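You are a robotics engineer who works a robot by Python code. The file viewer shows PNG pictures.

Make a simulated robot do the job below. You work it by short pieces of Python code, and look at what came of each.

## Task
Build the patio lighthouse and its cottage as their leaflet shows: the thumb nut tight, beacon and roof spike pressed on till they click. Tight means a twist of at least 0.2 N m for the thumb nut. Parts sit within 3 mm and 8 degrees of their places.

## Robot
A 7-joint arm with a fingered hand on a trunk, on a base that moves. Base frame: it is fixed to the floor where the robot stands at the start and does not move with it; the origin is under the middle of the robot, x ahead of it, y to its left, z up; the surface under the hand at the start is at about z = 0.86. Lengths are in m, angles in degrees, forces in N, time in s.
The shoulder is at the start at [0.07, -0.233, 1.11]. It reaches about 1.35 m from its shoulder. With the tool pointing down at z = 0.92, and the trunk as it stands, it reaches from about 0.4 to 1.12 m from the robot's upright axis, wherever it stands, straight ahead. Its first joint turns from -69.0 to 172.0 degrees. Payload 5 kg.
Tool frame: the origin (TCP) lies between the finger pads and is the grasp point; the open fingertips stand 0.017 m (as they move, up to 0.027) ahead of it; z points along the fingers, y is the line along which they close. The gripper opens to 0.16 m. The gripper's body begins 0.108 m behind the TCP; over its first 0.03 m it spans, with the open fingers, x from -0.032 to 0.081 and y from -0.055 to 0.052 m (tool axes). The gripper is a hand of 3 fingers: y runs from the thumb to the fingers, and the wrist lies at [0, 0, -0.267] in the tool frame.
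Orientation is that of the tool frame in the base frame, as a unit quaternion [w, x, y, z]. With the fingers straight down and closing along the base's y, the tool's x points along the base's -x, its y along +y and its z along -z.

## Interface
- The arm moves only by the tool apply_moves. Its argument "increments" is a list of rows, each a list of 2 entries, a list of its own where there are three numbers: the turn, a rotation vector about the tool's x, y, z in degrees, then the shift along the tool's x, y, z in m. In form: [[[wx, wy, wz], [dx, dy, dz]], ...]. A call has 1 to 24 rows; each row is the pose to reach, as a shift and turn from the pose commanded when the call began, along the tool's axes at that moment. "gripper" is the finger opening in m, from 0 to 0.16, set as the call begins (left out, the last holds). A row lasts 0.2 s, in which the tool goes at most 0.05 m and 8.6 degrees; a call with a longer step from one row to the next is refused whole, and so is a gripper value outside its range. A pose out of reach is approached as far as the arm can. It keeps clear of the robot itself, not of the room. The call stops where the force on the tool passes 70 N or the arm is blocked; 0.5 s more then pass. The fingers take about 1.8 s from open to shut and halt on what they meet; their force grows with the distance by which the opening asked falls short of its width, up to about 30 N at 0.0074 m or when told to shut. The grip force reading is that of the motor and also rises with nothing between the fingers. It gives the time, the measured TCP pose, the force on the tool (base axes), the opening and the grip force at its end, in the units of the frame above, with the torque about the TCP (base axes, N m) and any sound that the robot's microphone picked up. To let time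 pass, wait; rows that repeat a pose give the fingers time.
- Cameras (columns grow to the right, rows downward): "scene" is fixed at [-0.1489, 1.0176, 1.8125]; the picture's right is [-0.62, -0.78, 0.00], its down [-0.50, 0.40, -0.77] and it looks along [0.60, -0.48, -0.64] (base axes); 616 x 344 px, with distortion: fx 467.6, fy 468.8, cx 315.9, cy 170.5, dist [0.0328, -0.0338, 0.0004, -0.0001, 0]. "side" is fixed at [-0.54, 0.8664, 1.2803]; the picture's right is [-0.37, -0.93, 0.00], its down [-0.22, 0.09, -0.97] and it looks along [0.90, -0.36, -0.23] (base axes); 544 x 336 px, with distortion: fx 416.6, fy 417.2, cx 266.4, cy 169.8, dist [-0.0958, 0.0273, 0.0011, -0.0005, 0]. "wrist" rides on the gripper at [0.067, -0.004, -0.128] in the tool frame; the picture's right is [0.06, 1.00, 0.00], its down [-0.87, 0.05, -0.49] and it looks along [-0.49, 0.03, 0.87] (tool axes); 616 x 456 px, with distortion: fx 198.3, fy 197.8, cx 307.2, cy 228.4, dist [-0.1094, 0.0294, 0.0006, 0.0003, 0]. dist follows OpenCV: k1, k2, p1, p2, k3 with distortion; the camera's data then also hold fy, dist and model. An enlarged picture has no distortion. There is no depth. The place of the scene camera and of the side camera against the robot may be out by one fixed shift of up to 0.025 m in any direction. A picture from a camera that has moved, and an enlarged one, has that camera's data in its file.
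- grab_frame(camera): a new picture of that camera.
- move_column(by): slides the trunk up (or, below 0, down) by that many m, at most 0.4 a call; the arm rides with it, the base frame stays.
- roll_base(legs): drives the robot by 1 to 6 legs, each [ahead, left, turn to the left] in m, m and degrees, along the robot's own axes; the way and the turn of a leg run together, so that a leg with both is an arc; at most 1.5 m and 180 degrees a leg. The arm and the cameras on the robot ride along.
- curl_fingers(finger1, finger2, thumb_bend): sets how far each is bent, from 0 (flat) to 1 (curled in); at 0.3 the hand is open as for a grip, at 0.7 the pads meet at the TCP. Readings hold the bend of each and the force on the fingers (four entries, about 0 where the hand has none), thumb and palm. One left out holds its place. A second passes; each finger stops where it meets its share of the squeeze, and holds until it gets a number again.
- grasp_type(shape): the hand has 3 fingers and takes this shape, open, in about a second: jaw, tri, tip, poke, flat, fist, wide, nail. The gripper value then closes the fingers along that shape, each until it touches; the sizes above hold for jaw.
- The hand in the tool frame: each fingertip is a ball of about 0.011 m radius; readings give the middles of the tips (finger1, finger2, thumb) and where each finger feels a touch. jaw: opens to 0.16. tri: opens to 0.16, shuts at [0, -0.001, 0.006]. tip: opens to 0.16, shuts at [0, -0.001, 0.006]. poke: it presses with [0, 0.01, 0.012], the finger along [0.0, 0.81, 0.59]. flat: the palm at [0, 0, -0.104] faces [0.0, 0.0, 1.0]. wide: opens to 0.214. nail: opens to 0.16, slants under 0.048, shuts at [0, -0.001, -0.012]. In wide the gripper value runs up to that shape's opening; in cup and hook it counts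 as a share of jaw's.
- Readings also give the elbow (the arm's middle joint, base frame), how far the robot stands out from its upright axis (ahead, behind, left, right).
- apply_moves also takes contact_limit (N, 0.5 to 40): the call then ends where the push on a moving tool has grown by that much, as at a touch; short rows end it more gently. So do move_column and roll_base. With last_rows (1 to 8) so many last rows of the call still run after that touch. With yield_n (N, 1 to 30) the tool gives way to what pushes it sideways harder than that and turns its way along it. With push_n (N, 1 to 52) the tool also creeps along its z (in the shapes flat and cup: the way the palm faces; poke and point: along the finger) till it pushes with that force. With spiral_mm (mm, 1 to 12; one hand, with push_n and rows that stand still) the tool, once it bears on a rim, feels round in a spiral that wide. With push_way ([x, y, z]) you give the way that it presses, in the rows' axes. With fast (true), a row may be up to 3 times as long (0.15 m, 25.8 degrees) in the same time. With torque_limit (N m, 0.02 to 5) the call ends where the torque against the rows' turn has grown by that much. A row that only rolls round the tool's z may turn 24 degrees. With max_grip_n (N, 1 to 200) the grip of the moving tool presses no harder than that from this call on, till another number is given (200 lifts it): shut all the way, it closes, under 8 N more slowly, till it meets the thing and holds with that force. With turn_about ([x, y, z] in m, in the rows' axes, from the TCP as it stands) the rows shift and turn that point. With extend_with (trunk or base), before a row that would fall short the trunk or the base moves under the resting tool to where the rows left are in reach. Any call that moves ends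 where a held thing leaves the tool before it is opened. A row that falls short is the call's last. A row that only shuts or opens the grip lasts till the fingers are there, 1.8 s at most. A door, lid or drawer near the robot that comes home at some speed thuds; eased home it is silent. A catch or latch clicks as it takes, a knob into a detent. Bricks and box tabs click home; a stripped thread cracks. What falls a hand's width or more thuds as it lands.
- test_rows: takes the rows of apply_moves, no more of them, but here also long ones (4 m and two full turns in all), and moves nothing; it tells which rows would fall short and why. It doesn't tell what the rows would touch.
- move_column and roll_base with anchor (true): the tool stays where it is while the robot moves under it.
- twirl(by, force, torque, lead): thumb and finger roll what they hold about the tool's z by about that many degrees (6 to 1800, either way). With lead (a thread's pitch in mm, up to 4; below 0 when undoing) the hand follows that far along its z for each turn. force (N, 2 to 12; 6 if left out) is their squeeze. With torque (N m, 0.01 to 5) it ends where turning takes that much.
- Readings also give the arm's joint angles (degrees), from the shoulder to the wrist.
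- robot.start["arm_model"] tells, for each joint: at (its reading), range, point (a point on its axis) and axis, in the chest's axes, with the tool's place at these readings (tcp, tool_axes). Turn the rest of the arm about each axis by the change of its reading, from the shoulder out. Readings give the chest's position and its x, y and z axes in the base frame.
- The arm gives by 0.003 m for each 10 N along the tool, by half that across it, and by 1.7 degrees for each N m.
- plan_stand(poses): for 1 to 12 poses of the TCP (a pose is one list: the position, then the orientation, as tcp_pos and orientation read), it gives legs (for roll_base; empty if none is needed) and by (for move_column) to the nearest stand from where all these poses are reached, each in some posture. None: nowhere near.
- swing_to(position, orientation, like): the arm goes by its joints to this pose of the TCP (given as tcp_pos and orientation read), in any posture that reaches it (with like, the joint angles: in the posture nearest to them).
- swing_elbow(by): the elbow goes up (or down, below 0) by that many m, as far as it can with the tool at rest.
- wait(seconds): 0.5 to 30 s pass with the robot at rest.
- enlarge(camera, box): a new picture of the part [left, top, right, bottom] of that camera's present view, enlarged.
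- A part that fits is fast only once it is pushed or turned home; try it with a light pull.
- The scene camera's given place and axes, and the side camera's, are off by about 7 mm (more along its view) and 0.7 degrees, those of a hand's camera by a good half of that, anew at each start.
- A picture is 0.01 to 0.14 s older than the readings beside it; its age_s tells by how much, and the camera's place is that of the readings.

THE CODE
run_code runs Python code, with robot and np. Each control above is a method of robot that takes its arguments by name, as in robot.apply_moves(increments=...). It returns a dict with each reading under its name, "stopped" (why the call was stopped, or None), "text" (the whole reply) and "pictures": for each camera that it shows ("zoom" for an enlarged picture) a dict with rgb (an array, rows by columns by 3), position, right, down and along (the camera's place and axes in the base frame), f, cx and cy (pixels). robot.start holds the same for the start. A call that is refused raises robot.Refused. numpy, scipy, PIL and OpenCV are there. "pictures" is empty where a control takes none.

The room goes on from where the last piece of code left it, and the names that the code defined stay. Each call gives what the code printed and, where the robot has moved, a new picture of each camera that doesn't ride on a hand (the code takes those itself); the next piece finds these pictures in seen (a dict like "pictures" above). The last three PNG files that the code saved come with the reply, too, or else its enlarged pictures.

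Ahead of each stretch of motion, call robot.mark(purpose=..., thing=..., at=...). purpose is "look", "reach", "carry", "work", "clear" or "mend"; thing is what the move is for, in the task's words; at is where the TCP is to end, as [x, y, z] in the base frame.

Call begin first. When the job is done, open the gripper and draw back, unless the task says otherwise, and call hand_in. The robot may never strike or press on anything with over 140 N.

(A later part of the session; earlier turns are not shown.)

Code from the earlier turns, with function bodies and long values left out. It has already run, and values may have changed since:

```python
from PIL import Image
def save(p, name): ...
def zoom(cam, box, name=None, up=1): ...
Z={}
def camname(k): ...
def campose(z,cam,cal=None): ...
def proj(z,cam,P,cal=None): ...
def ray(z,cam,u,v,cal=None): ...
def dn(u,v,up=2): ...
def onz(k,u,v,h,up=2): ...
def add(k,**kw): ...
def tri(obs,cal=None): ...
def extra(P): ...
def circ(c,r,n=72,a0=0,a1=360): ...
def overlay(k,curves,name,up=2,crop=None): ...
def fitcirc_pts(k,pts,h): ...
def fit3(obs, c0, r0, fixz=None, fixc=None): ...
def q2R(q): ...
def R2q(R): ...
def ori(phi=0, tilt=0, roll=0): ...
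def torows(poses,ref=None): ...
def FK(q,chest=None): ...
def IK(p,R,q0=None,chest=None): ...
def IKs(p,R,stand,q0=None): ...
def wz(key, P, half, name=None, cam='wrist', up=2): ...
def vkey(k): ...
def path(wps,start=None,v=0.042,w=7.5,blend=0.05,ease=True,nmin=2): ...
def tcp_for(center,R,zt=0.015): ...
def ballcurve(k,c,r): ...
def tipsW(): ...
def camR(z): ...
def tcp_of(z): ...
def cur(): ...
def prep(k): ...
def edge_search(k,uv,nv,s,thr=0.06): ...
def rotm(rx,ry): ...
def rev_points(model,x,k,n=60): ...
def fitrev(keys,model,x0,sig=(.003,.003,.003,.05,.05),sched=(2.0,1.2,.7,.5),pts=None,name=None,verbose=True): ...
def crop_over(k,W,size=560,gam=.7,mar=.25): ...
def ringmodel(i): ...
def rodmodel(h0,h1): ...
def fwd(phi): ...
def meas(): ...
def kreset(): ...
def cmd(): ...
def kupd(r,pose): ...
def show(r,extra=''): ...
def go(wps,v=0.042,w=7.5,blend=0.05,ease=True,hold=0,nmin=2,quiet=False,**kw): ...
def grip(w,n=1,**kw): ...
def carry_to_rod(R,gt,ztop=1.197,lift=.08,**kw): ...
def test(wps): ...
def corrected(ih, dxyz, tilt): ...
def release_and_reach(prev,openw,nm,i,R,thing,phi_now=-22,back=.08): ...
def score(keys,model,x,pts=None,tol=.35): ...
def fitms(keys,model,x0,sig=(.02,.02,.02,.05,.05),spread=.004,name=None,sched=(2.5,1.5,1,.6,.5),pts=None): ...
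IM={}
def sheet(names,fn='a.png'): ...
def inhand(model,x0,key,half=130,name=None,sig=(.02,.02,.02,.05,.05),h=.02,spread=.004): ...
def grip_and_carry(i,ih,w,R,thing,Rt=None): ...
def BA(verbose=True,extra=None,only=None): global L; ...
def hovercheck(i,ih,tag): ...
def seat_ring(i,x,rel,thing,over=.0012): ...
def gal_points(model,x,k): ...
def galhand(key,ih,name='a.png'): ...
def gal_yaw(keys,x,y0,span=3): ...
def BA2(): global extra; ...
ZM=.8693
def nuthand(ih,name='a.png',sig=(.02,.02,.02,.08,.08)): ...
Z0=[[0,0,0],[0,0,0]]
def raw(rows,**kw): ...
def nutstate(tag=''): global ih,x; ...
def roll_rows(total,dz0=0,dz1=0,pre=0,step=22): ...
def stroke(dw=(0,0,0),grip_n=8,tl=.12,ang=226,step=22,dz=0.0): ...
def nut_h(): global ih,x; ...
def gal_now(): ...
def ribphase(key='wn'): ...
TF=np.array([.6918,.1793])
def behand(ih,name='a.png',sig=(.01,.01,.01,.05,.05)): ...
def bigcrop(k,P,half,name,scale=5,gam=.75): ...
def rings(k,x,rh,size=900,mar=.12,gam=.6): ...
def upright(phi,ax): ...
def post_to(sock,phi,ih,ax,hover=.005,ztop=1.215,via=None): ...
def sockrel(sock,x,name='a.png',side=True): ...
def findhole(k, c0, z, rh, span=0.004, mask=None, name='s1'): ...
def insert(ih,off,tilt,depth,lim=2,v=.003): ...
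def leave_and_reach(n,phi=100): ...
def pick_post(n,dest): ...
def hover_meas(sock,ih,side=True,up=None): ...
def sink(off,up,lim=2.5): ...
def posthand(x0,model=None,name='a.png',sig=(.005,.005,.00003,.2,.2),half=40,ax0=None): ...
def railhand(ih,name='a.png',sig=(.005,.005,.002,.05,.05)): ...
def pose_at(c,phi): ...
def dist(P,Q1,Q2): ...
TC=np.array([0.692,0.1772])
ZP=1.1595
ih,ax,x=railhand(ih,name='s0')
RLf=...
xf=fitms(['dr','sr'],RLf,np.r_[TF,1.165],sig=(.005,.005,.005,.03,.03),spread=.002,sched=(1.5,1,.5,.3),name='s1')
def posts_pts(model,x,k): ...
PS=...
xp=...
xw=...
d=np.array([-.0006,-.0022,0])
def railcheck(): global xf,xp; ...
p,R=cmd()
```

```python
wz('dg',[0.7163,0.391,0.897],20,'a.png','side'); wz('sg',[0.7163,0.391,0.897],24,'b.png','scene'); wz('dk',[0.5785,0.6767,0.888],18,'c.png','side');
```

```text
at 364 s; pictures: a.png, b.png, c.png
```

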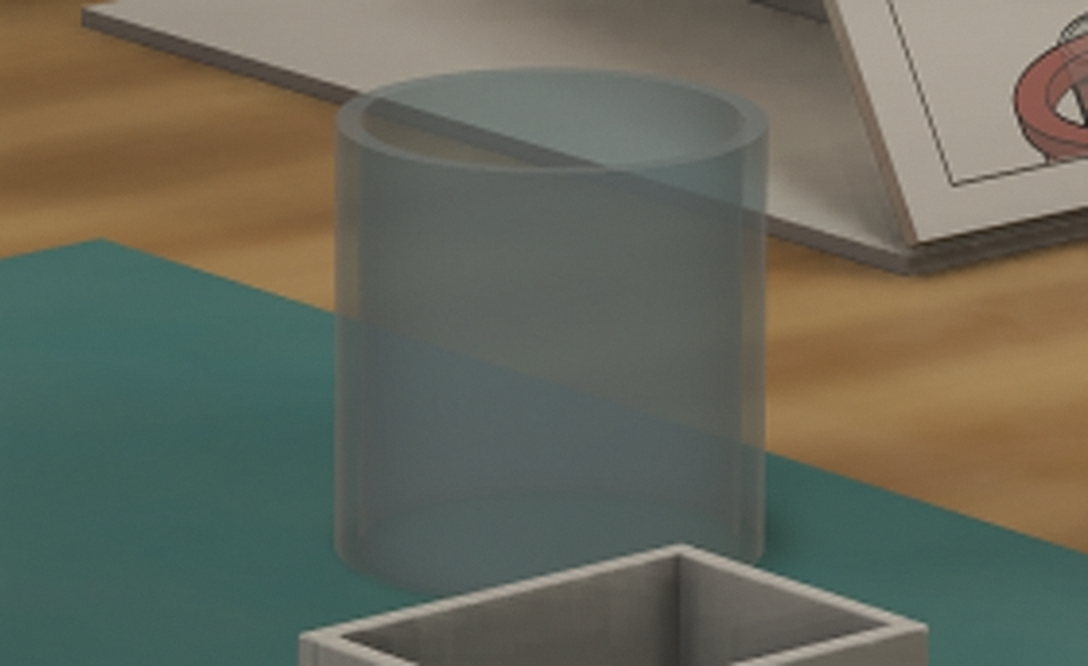

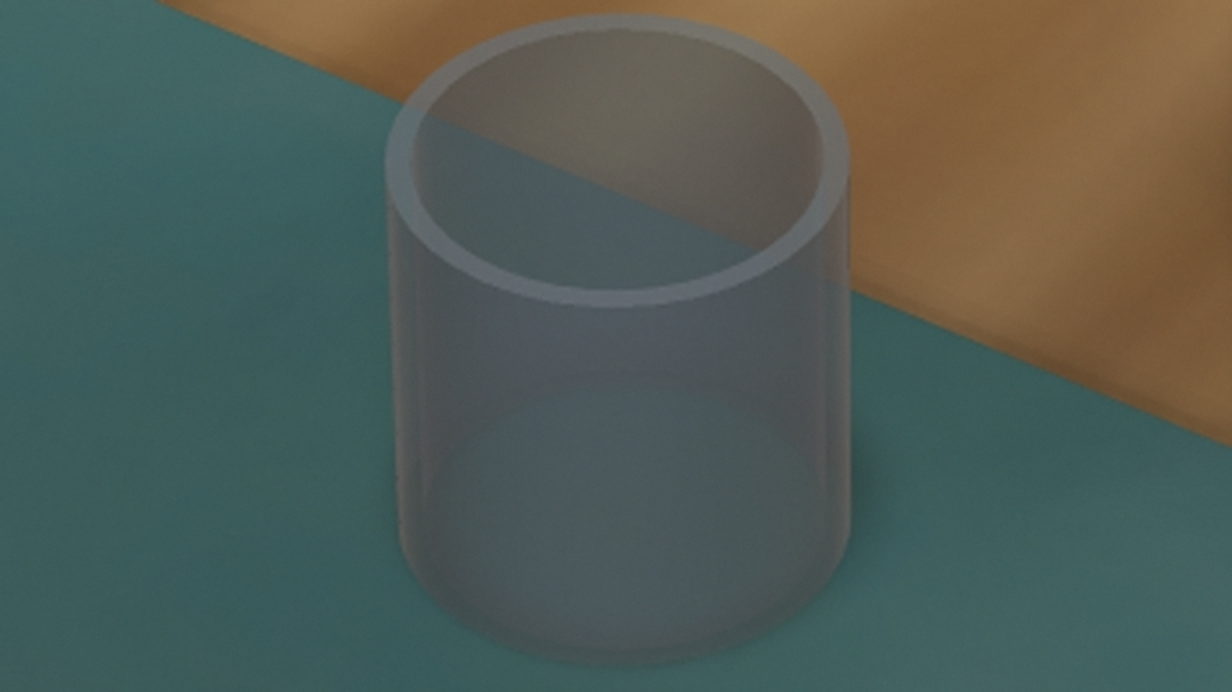

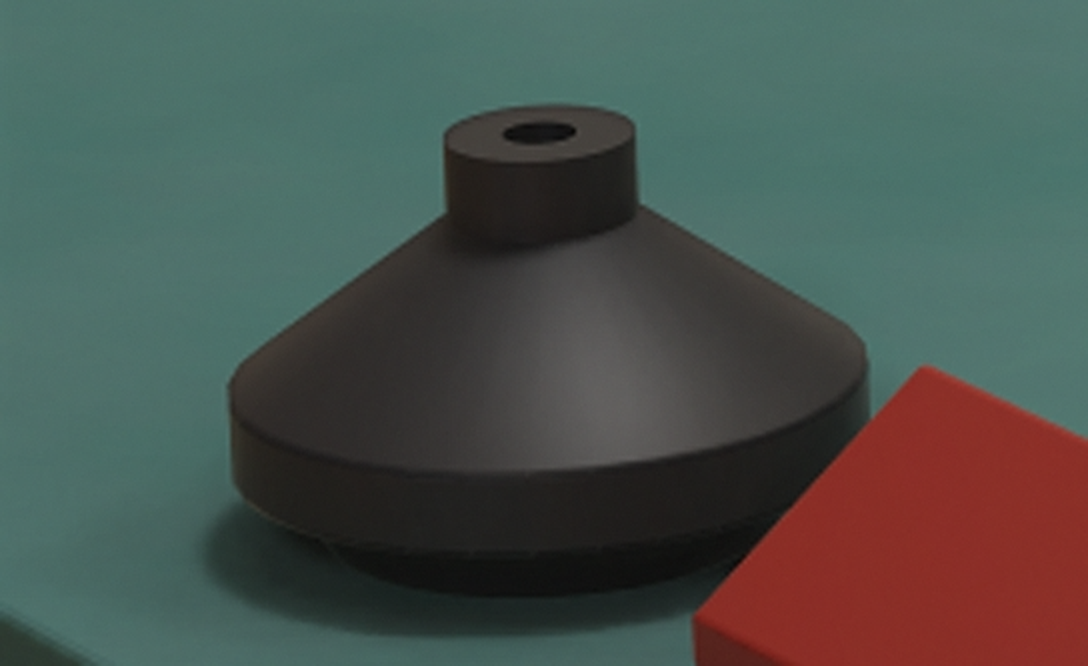

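```python
GLt=[('c',.0266,0,'all'),('c',.0236,0,'all'),('s',.0266,-.05,.0266,-.002)]
xg=fitms(['dg','sg'],GLt,np.array([0.7163,0.391,0.925]),sig=(.005,.005,.005,.001,.001),spread=.002,sched=(1.5,1,.5,.3),name='s1')
HG=xg[2]-ZM; print('height',HG)
Image.fromarray(np.hstack([rings(k,xg,[(.0266,0),(.0236,0),(.0266,-HG),(.0236,-HG)],size=700) for k in ['dg','sg']])).save('a.png')
p,R=cmd(); robot.mark(purpose='clear',thing='rail',at=[float(a) for a in p+[0,0,.04]])
grip(0.112,max_grip_n=200)
Rg=ori(125); WG=np.array([.001,.0015,.001]); t=xg[:3]+[.001,-.0015,0]-Rg@WG
robot.mark(purpose='reach',thing='lantern glass',at=[float(a) for a in t])
p,R=cmd()
r=go([(p+[0,0,.035],R),(np.r_[p[:2]*.4+t[:2]*.6,1.205],ori(120))],blend=.03) if False else None
wps=[(p+[0,0,.04],R),(np.r_[t[:2],1.205],Rg),(t+[0,0,.03],Rg)]; test(wps)
```

```text
fit ['dg', 'sg'] [0.7172 0.3896 0.9243] tilt [-0.4 -0.4] score 0.89
height 0.055042204655711524
t=365.6 stop=None p=[0.6916 0.1793 1.1683] zax=[-0.007 -0.01  -1.   ] yaw=115.0 F=[0.11, 0.26, 0.18] T=[0.01, -0.04, 0.01] gap=0.1104 gf=0.1 ff=[0.0, 0.1, 0.0, 0.1, 0.0, 0.0] j=[137, 52, -134, 113, -76, 22, -32]
every row is in reach
fingertips at the last pose, as now bent (base frame): [[0.673, 0.341, 0.948], [0.656, 0.365, 0.948], [0.774, 0.43, 0.95]]
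at 366 s; pictures: scene, side, a.png
```

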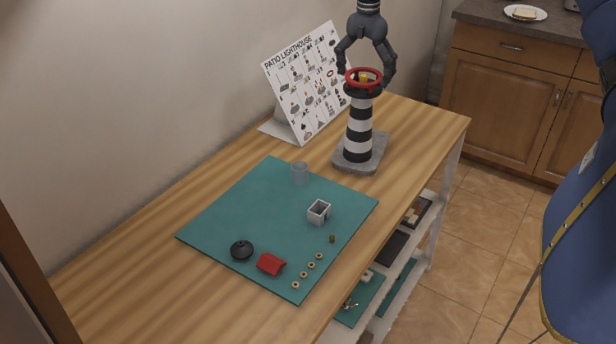

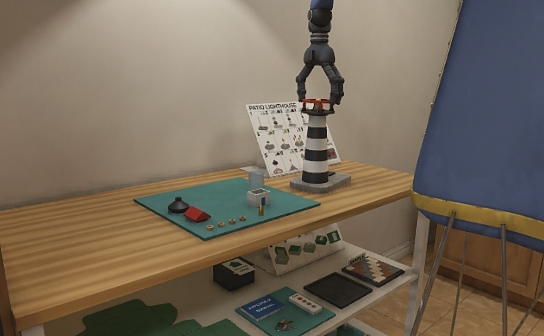

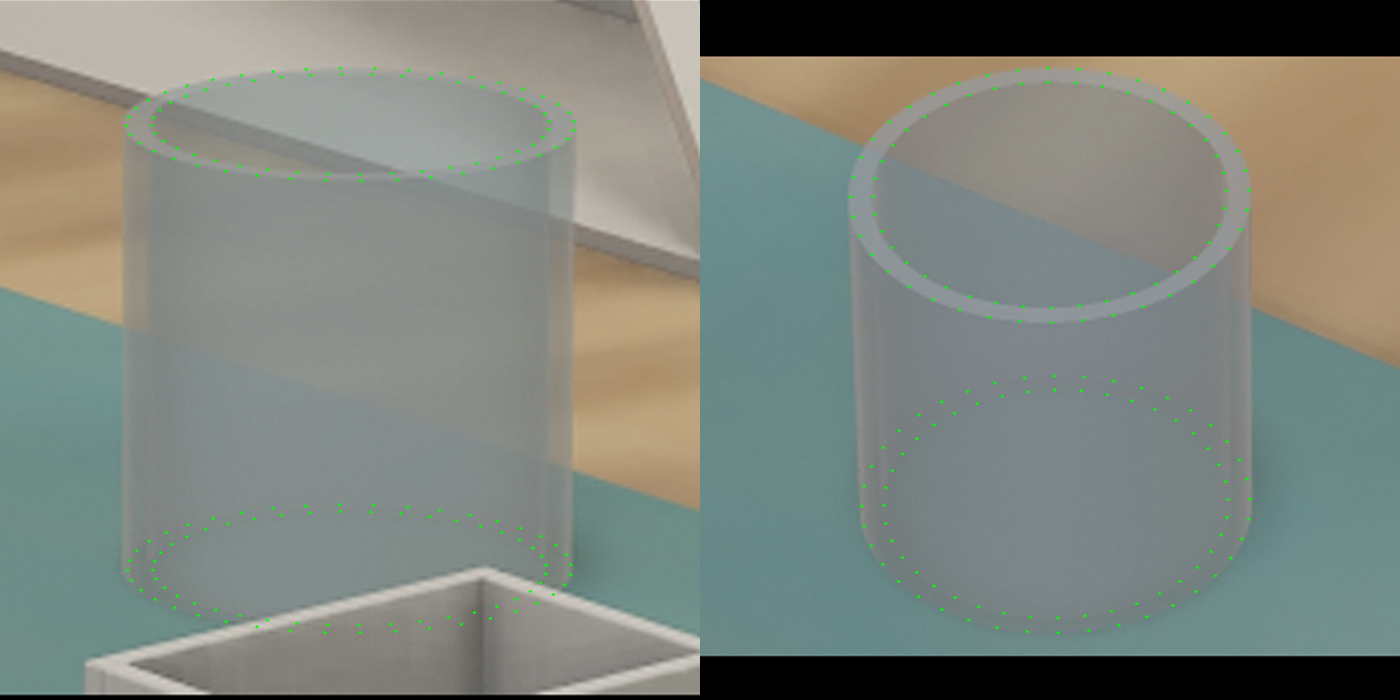

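```python
r=go(wps,blend=.06)
def glasshand(ih,name='a.png',sig=(.005,.005,.002,.05,.05),model=None):
    p,R=cur(); wz('wg',p+R@ih+[0,0,-.02],80,None); x=fitms(['wg'],model or GLt,p+R@ih,sig=sig,spread=.002,sched=(1.5,1,.5,.3),name=name); ih=R.T@(x[:3]-p); ax=R.T@rotm(*x[3:])[:,2]
    print('glass top in tool',ih,'axis in tool',ax); return ih,ax,x
ih,ax,x=glasshand(WG+[0,0,.03],sig=(.005,.005,.001,.002,.002))
wz('dt',np.r_[TF,1.15],24,'b.png','side');
```

```text
t=369.0 stop=None p=[0.7193 0.3906 0.9534] zax=[ 0.001  0.001 -1.   ] yaw=125.0 F=[0.3, 0.2, -0.2] T=[-0.02, -0.04, 0.01] gap=0.1107 gf=0.0 ff=[0.1, 0.0, 0.1, 0.0, 0.1, 0.0] j=[108, 35, -124, 97, -65, 11, -34]
   err mm [ 0.3  0.5 -1.2] deg [ 0.03 -0.02  0.01]
fit ['wg'] [0.7197 0.3867 0.9252] tilt [0. 0.] score 1.0
glass top in tool [0.0021 0.0024 0.0278] axis in tool [ 0.0001 -0.0009 -1.    ]
at 369 s; pictures: scene, side, a.png, b.png
```

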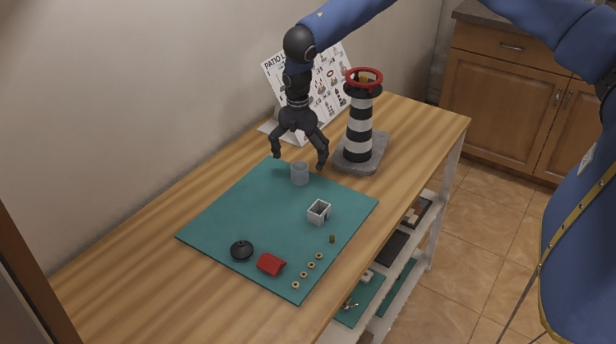

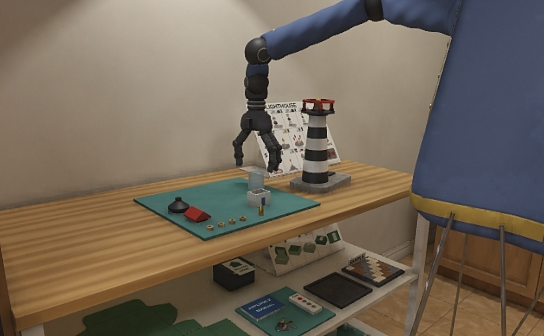

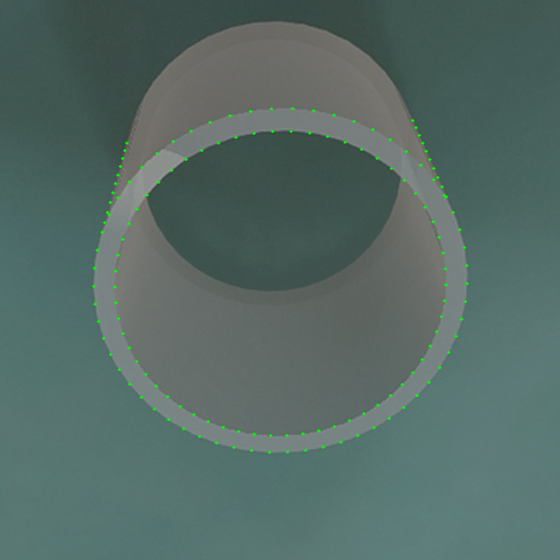

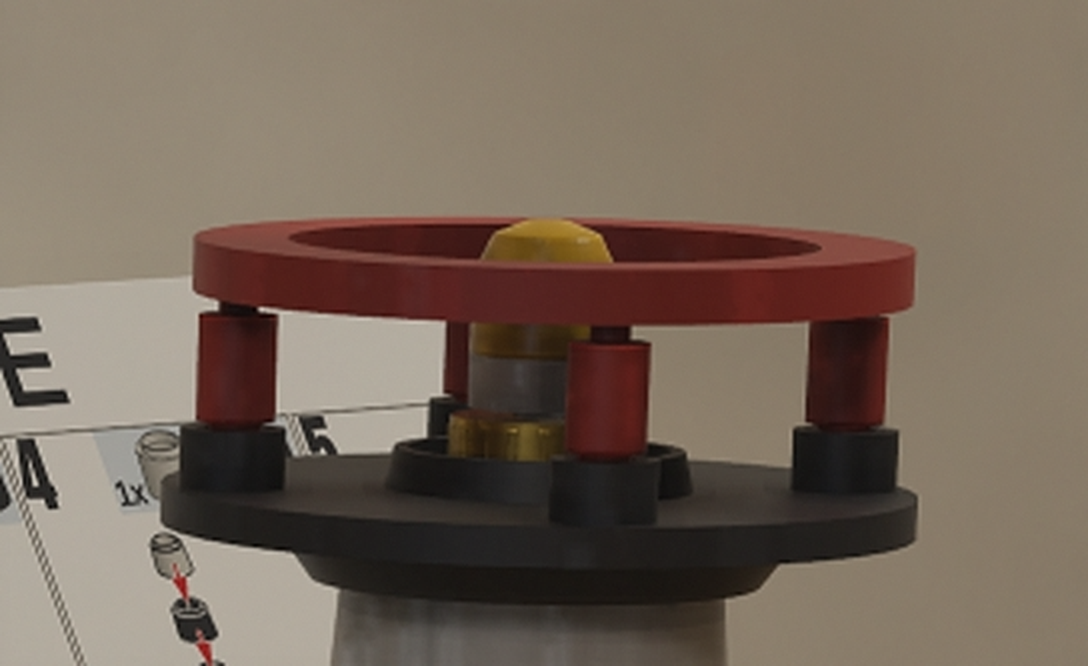

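```python
WG=np.array([.0013,.0023,.0008]); pc,Rc=cmd(); pg=pc+Rc@(ih-WG)
r=go([(np.r_[pg[:2],pg[2]+.012],Rc),(pg,Rc)],v=.008,blend=.005,gripper=.058)
ih,ax,x=glasshand(WG,name=None,sig=(.005,.005,.001,.002,.002))
r=grip(.0425,n=2); print(r['fingertips'])
ih,ax,x=glasshand(ih)
wz('dg',x[:3],20,'b.png','side');
```

```text
t=370.5 stop=None p=[0.7197 0.3906 0.9277] zax=[ 0.001  0.002 -1.   ] yaw=125.0 F=[0.6, -0.2, 0.0] T=[-0.01, 0.05, -0.01] gap=0.0516 gf=0.0 ff=[0.1, 0.1, 0.0, 0.1, 0.1, 0.0] j=[106, 34, -124, 96, -63, 10, -34]
   err mm [0.1 0.4 0.2] deg [ 0.03 -0.01  0.01]
fit ['wg'] [0.7201 0.3876 0.9263] tilt [0. 0.] score 1.0
glass top in tool [0.002  0.0017 0.0019] axis in tool [-0.0016 -0.0019 -1.    ]
t=372.1 stop=None p=[0.7197 0.3906 0.9278] zax=[ 0.001  0.002 -1.   ] yaw=125.0 F=[-0.03, 0.03, -0.21] T=[-0.01, 0.01, 0.0] gap=0.045 gf=12.0 ff=[6.2, 6.0, 0.0, 0.0, 12.2, 0.0] j=[106, 35, -124, 96, -63, 10, -34]
   > touch: [[0.0112, 0.0247, 0.0061], [-0.0111, 0.0257, 0.0061], [-0.0002, -0.024, 0.0045]]
[[0.0154, 0.0328, 0.0058], [-0.0142, 0.0326, 0.0056], [0.0008, -0.0328, 0.0044]]
fit ['wg'] [0.7197 0.3875 0.9265] tilt [ 0.7 -0.3] score 0.89
glass top in tool [0.0018 0.0021 0.0017] axis in tool [ 0.0047  0.0093 -0.9999]
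at 372 s; pictures: scene, side, a.png, b.png
```

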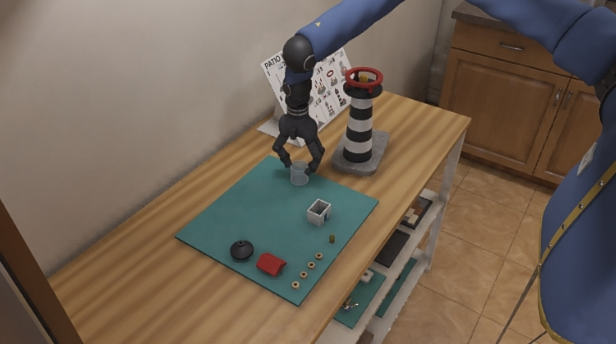

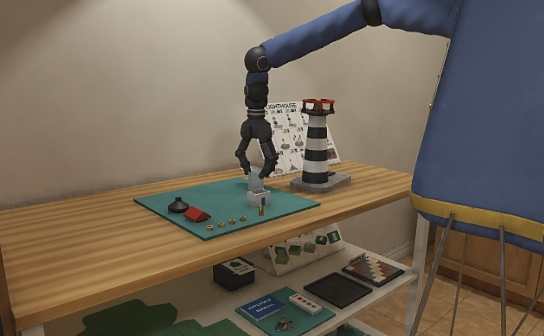

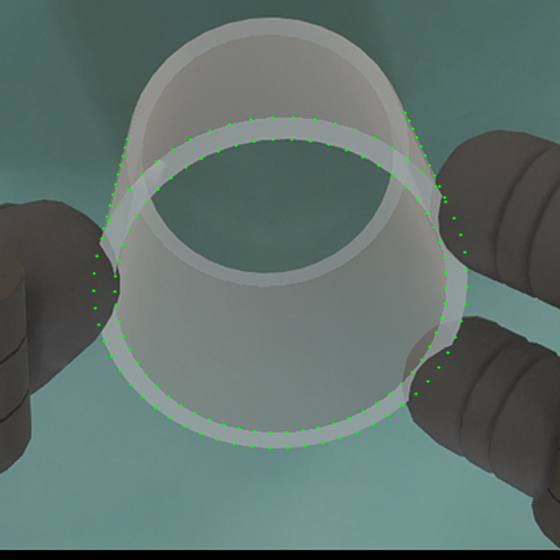

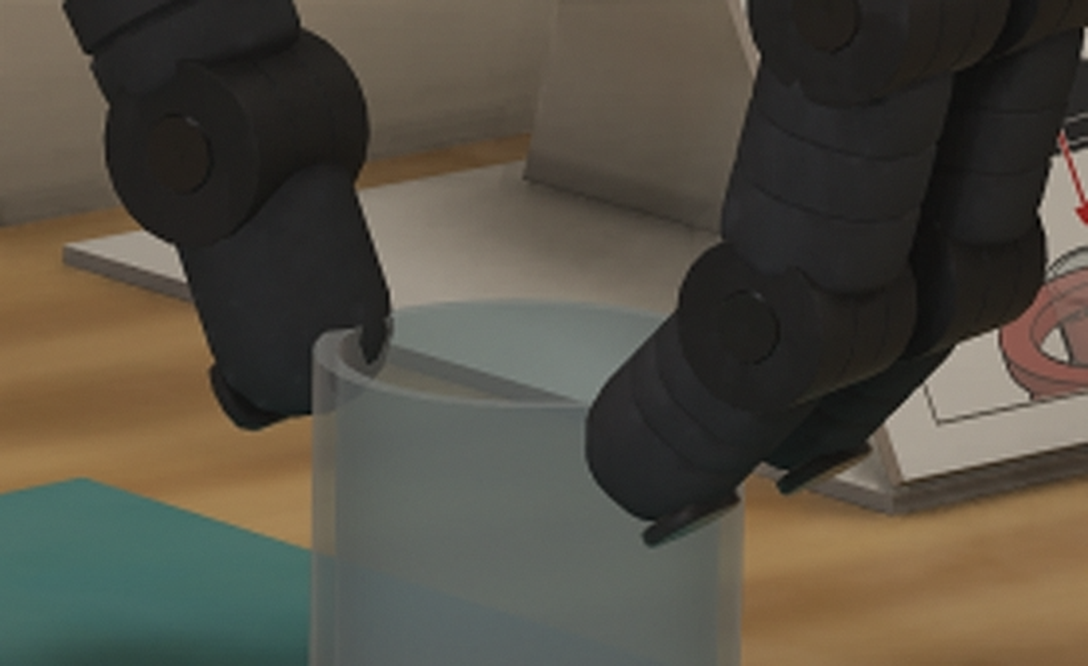

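```python
p,R=cmd()
robot.mark(purpose='carry',thing='lantern glass',at=[float(TC[0]),float(TC[1]),1.184])
r=go([(p+[0,0,.03],R)],v=.012); print(r['fingertips'])
GLw=[('c',.0266,0,(-55,60)),('c',.0236,0,(-55,60)),('c',.0266,0,(120,215)),('c',.0236,0,(120,215)),('c',.0266,-.055,(-70,70)),('c',.0236,-.055,(120,240))]
ih,ax,x=glasshand(ih,model=GLw)
wz('dg',x[:3]-[0,0,.025],22,None,'side'); wz('sg',x[:3]-[0,0,.025],28,None,'scene')
GLf=[('c',.0266,0,'all'),('c',.0236,0,'all'),('s',.0266,-.054,.0266,-.015),('c',.0266,-.055,'near')]
xg=fitms(['dg','sg'],GLf,x[:3]+[-.002,.002,-.001],sig=(.005,.005,.005,.03,.03),spread=.002,sched=(1.5,1,.5,.3),name='b.png')
```

```text
t=373.6 stop=None p=[0.7195 0.3907 0.9591] zax=[ 0.002  0.002 -1.   ] yaw=125.0 F=[-0.4, 0.3, -0.7] T=[0.05, -0.01, 0.02] gap=0.0449 gf=12.2 ff=[4.7, 4.7, 0.1, 0.1, 9.3, 0.1] j=[108, 35, -124, 97, -65, 12, -34]
   > touch: [[0.0112, 0.025, 0.006], [-0.0111, 0.0257, 0.0061], [0.0008, -0.0241, 0.0055]]
   err mm [-0.   0.2  0.5] deg [ 0.01 -0.02  0.  ]
[[0.0154, 0.0328, 0.0058], [-0.0142, 0.0326, 0.0056], [0.0005, -0.035, 0.0046]]
fit ['wg'] [0.7199 0.3876 0.9565] tilt [ 0.6 -0.1] score 0.99
glass top in tool [0.0019 0.0019 0.0017] axis in tool [ 0.006   0.0032 -1.    ]
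fit ['dg', 'sg'] [0.7184 0.3906 0.9555] tilt [-0.1 -0.4] score 0.76
at 374 s; pictures: scene, side, a.png, b.png
```

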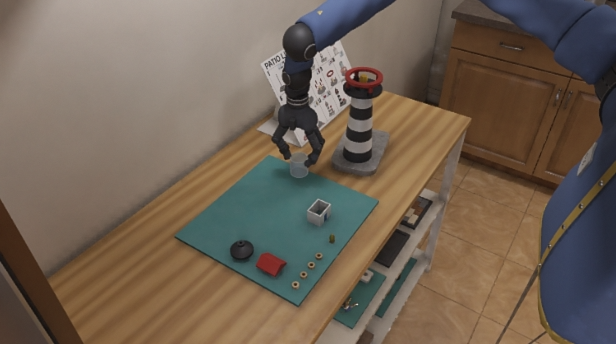

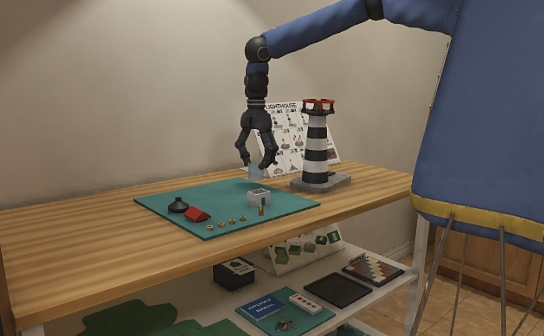

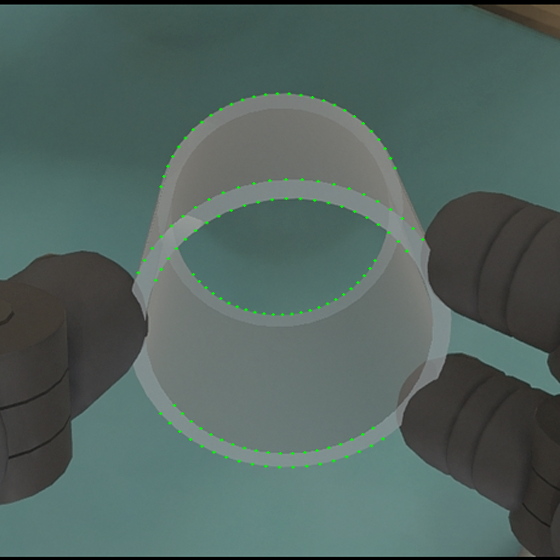

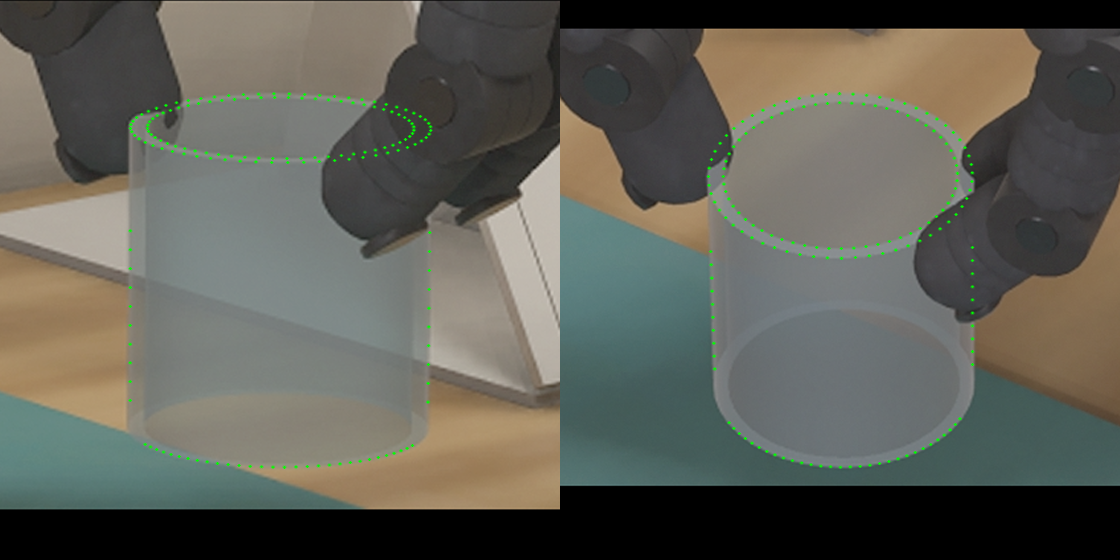

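```python
TC=np.array([0.692,0.1762]); R5=ori(125); t=np.r_[TC,1.1277+.006+.005+.055]-R5@ih; p,R=cmd()
r=go([(np.r_[p[:2]*.9+t[:2]*.1,1.255],R5),(np.r_[t[:2],1.255],R5),(t,R5)],v=.035,blend=.04)
ih,ax,x=glasshand(ih,model=GLw,name='s0'); Image.fromarray(Z['wg']['rgb']).resize((1232,912),Image.LANCZOS).save('a.png')
wz('dg',np.r_[TF,1.16],22,'b.png','side'); wz('sg',np.r_[TF,1.16],30,'c.png','scene');
```

```text
t=377.7 stop=None p=[0.6903 0.1764 1.1946] zax=[ 0.002  0.002 -1.   ] yaw=125.0 F=[0.4, 0.5, -0.6] T=[0.01, 0.0, 0.04] gap=0.0451 gf=11.2 ff=[5.2, 5.2, 0.0, 0.0, 9.9, 0.0] j=[139, 53, -134, 113, -77, 24, -43]
   > touch: [[0.0114, 0.0253, 0.0062], [-0.0109, 0.0253, 0.006], [0.0, -0.0246, 0.0042]]
   err mm [-1.3 -1.4 -0.5] deg [ 0.03 -0.03  0.01]
fit ['wg'] [0.6911 0.1727 1.1931] tilt [ 0.2 -0.4] score 1.0
glass top in tool [0.0019 0.0018 0.0016] axis in tool [-0.0004  0.0049 -1.    ]
at 378 s; pictures: scene, side, a.png, b.png, c.png
```

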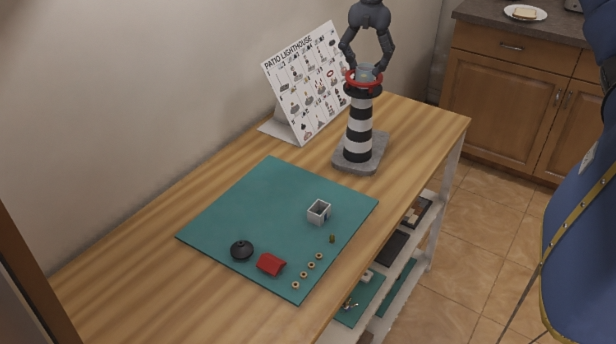

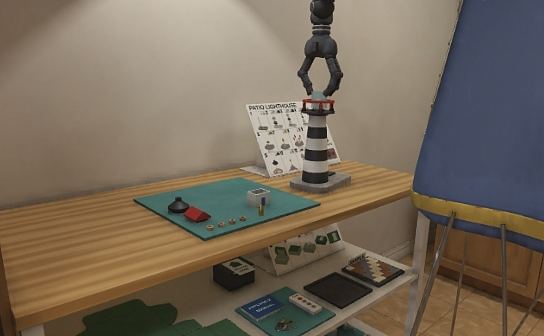

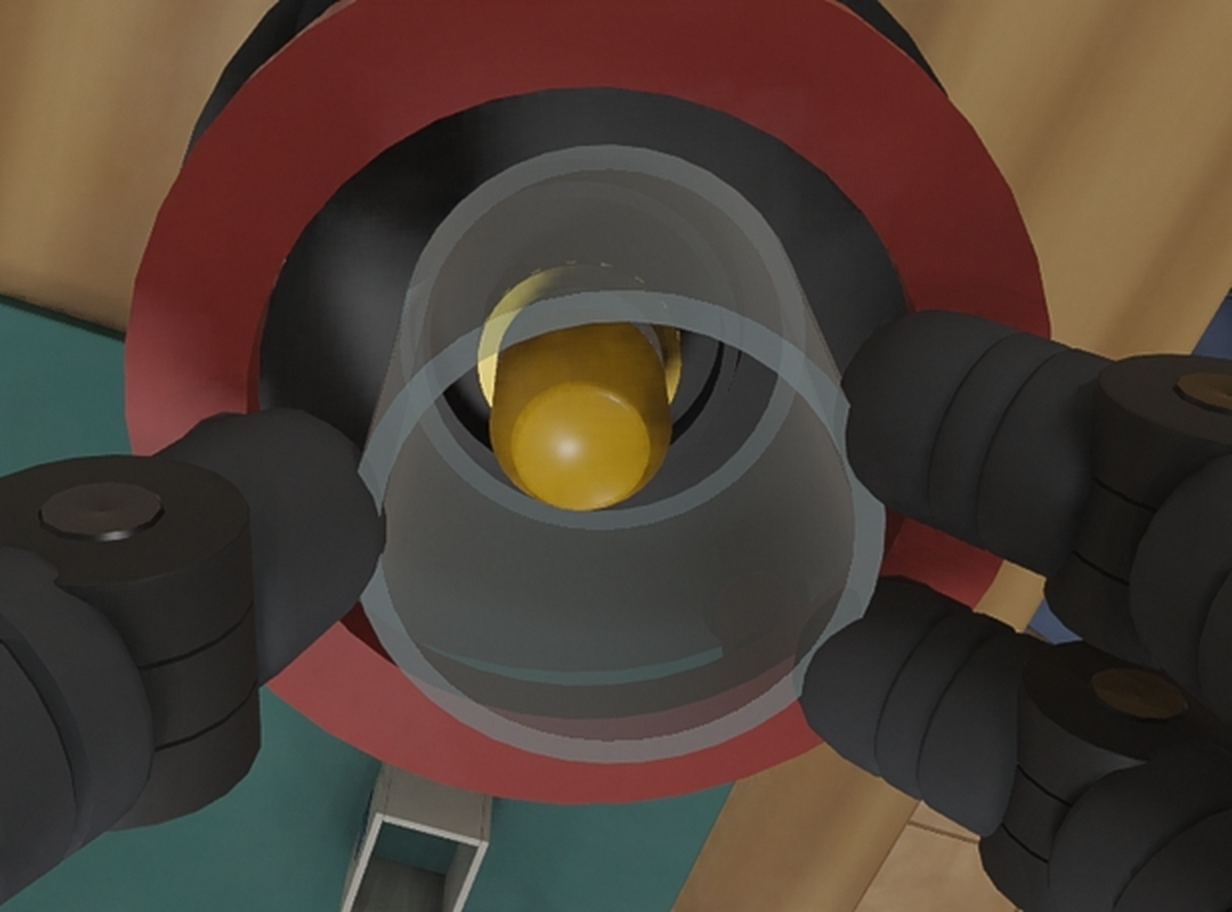

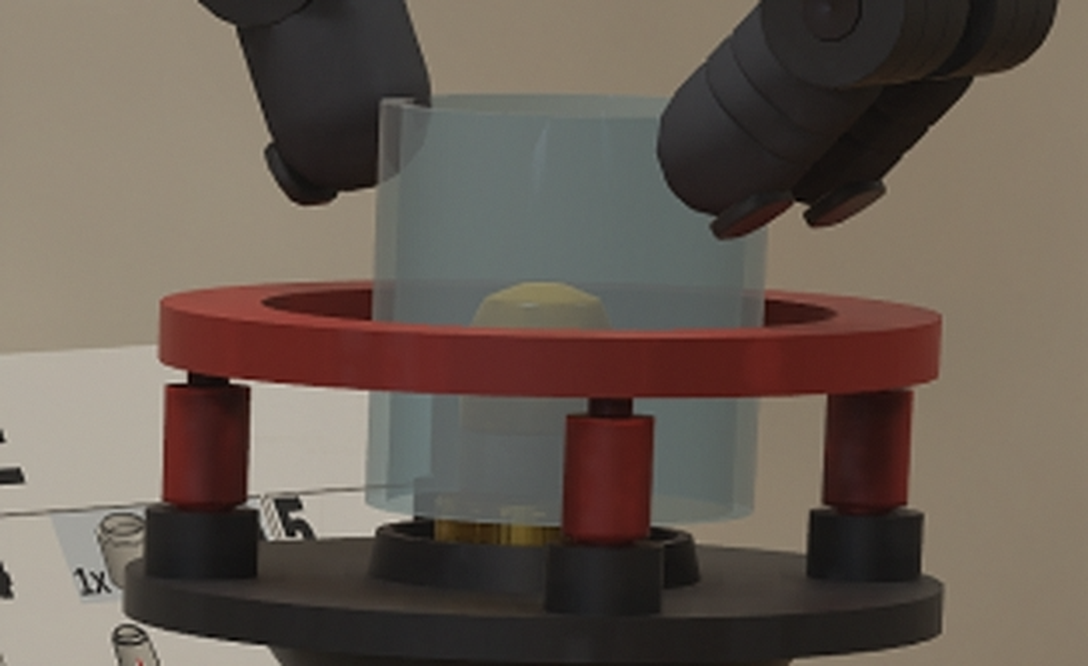

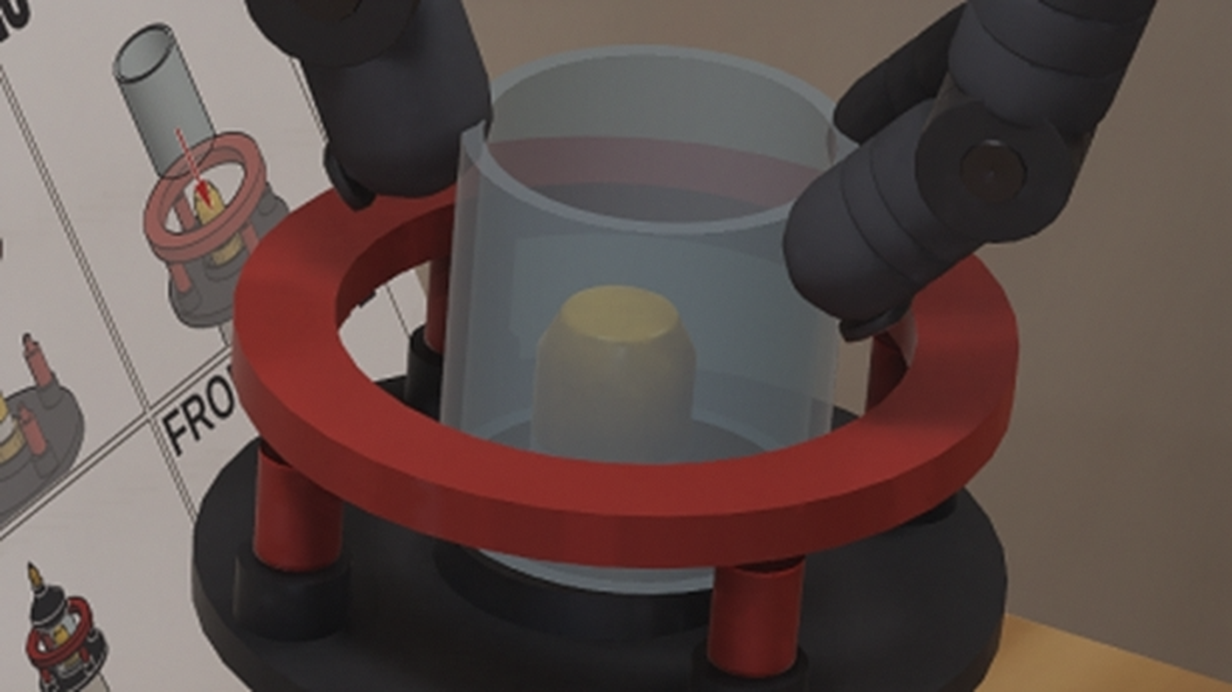

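```python
GLf2=[('c',.0266,0,(-60,60)),('c',.0236,0,(-60,60),'s'),('c',.0266,0,(120,240)),('c',.0236,0,(120,240),'s'),('s',.0266,-.054,.0266,-.04,'d'),('s',.0266,-.026,.0266,-.015),('c',.0266,-.055,(-50,20))]
xg=fitms(['dg','sg'],GLf2,x[:3]+[-.001,.003,-.001],sig=(.005,.005,.005,.03,.03),spread=.002,sched=(1.5,1,.5,.3),name='s1')
GF=[('c',.0561,0,(-110,110),'s'),('s',.0561,-.0065,.0561,0),('c',.0561,-.0068,(-80,80)),('c',.0561,0,(-80,80),'d')]
xga=fitms(['dg','sg'],GF,np.r_[TF,1.1277],sig=(.005,.005,.005,.002,.002),spread=.002,sched=(1.5,1,.5,.3),name='s2')
bot=lambda x:x[:3]+rotm(*x[3:])@[0,0,-.055]
print('fixed: glass bottom - gallery',((bot(xg)-xga[:3])*1000).round(1))
xw=fitms(['wg'],[('c',.0535,.0083,(45,80)),('c',.0535,.0083,(-80,-45)),('c',.0535,.0083,(150,200)),('c',.0396,.0083,(-70,80))],np.r_[x[:2]+[.001,.003],1.1557],sig=(.005,.005,.001,.001,.001),spread=.002,sched=(1.5,1,.5,.3),name='s3')
xr2=fitms(['dg','sg'],RLf,np.r_[TF,1.1557],sig=(.005,.005,.005,.03,.03),spread=.002,sched=(1.5,1,.5,.3))
print('wrist: glass bottom - rail',((bot(x)-xw[:3])*1000).round(1),'rail - gallery (fixed)',((xr2[:3]-xga[:3])*1000).round(1))
Image.fromarray(np.vstack([IM['s1'],IM['s2']])).save('a.png'); sheet(['s0','s3'],'b.png')
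```

```text
fit ['dg', 'sg'] [0.69   0.1768 1.1915] tilt [-0.3 -0.7] score 0.76
fit ['dg', 'sg'] [0.6896 0.1811 1.1278] tilt [ 0.1 -0. ] score 0.49
fixed: glass bottom - gallery [ 1.1 -4.6  8.7]
fit ['wg'] [0.6926 0.1751 1.1564] tilt [0. 0.] score 0.91
fit ['dg', 'sg'] [0.6915 0.1787 1.1556] tilt [-0.2 -0.1] score 0.77
wrist: glass bottom - rail [ -1.2  -2.1 -18.3] rail - gallery (fixed) [ 1.9 -2.4 27.8]
at 378 s; pictures: a.png, b.png
```

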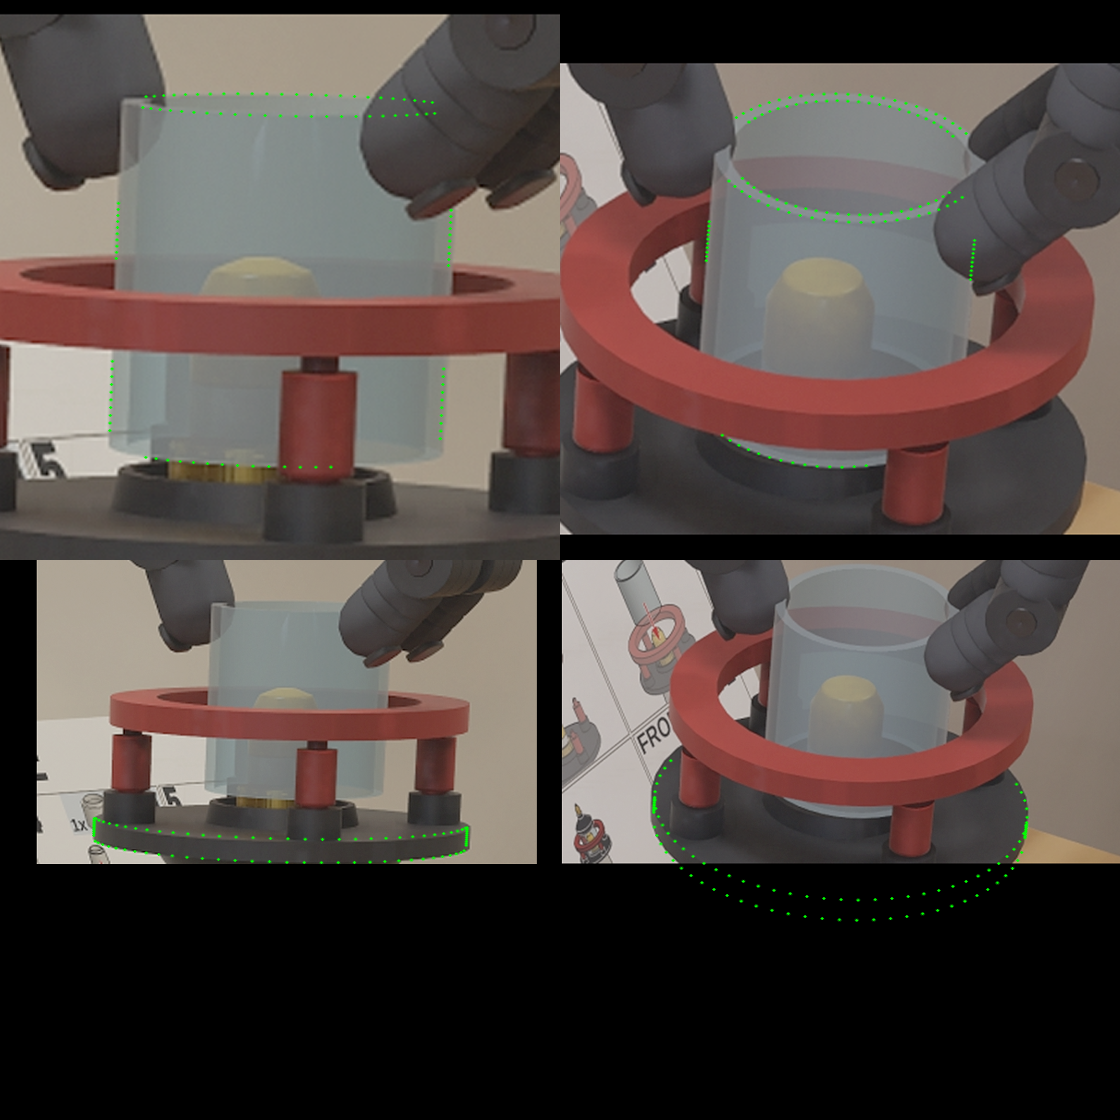

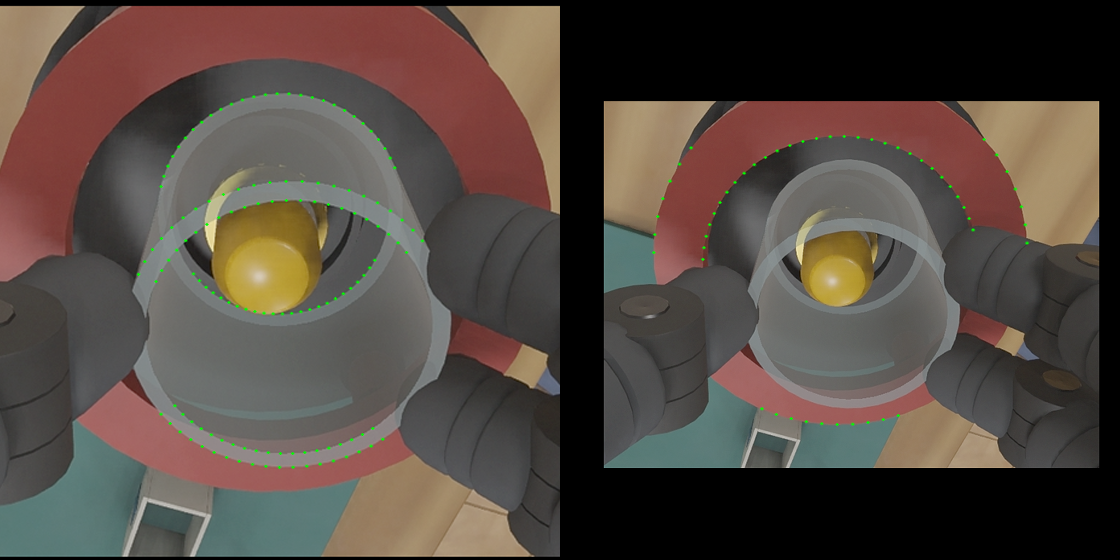

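```python
p,R=cmd(); d=np.array([.0013,.0028,0])
r=go([(p+d+[0,0,-.0003],R),(p+d+[0,0,-.002],R),(p+d+[0,0,-.012],R)],v=.0025,blend=.0005,contact_limit=2.5); print('down',(p[2]-cmd()[0][2])*1000)
wz('dg',np.r_[TF,1.155],22,'b.png','side'); wz('sg',np.r_[TF,1.15],32,'c.png','scene')
xg=fitms(['dg','sg'],GLf2,xg[:3]+cmd()[0]-p,sig=(.005,.005,.005,.03,.03),spread=.002,sched=(1.5,1,.5,.3),name='s1'); print(bot(xg)-np.r_[TF,1.1277])
```

```text
t=379.9 stop=stopped in row 8: the force on the tool changed by as much as was asked; the commanded pose now lies on the row's line, as far along as the tool got p=[0.6929 0.1809 1.1841] zax=[-0.  0. -1.] yaw=125.1 F=[0.3, 0.3, 2.3] T=[-0.03, 0.05, 0.06] gap=0.0452 gf=10.9 ff=[5.9, 5.4, 0.0, 0.0, 9.8, 0.0] j=[138, 52, -134, 113, -77, 23, -43]
   > touch: [[0.0113, 0.0252, 0.0055], [-0.0111, 0.0258, 0.0062], [0.0002, -0.0252, 0.0036]]
   > stopped in row 8: the force on the tool changed by as much as was asked; the commanded pose now lies on the row's line, as far along as the tool got
   err mm [0.5 0.6 1.1] deg [-0.    0.05  0.11]
down 10.87417946953173
fit ['dg', 'sg'] [0.6923 0.1808 1.1822] tilt [-0.7 -0.6] score 0.78
[ 0.001   0.0008 -0.0005]
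at 380 s; pictures: scene, side, b.png, c.png
```

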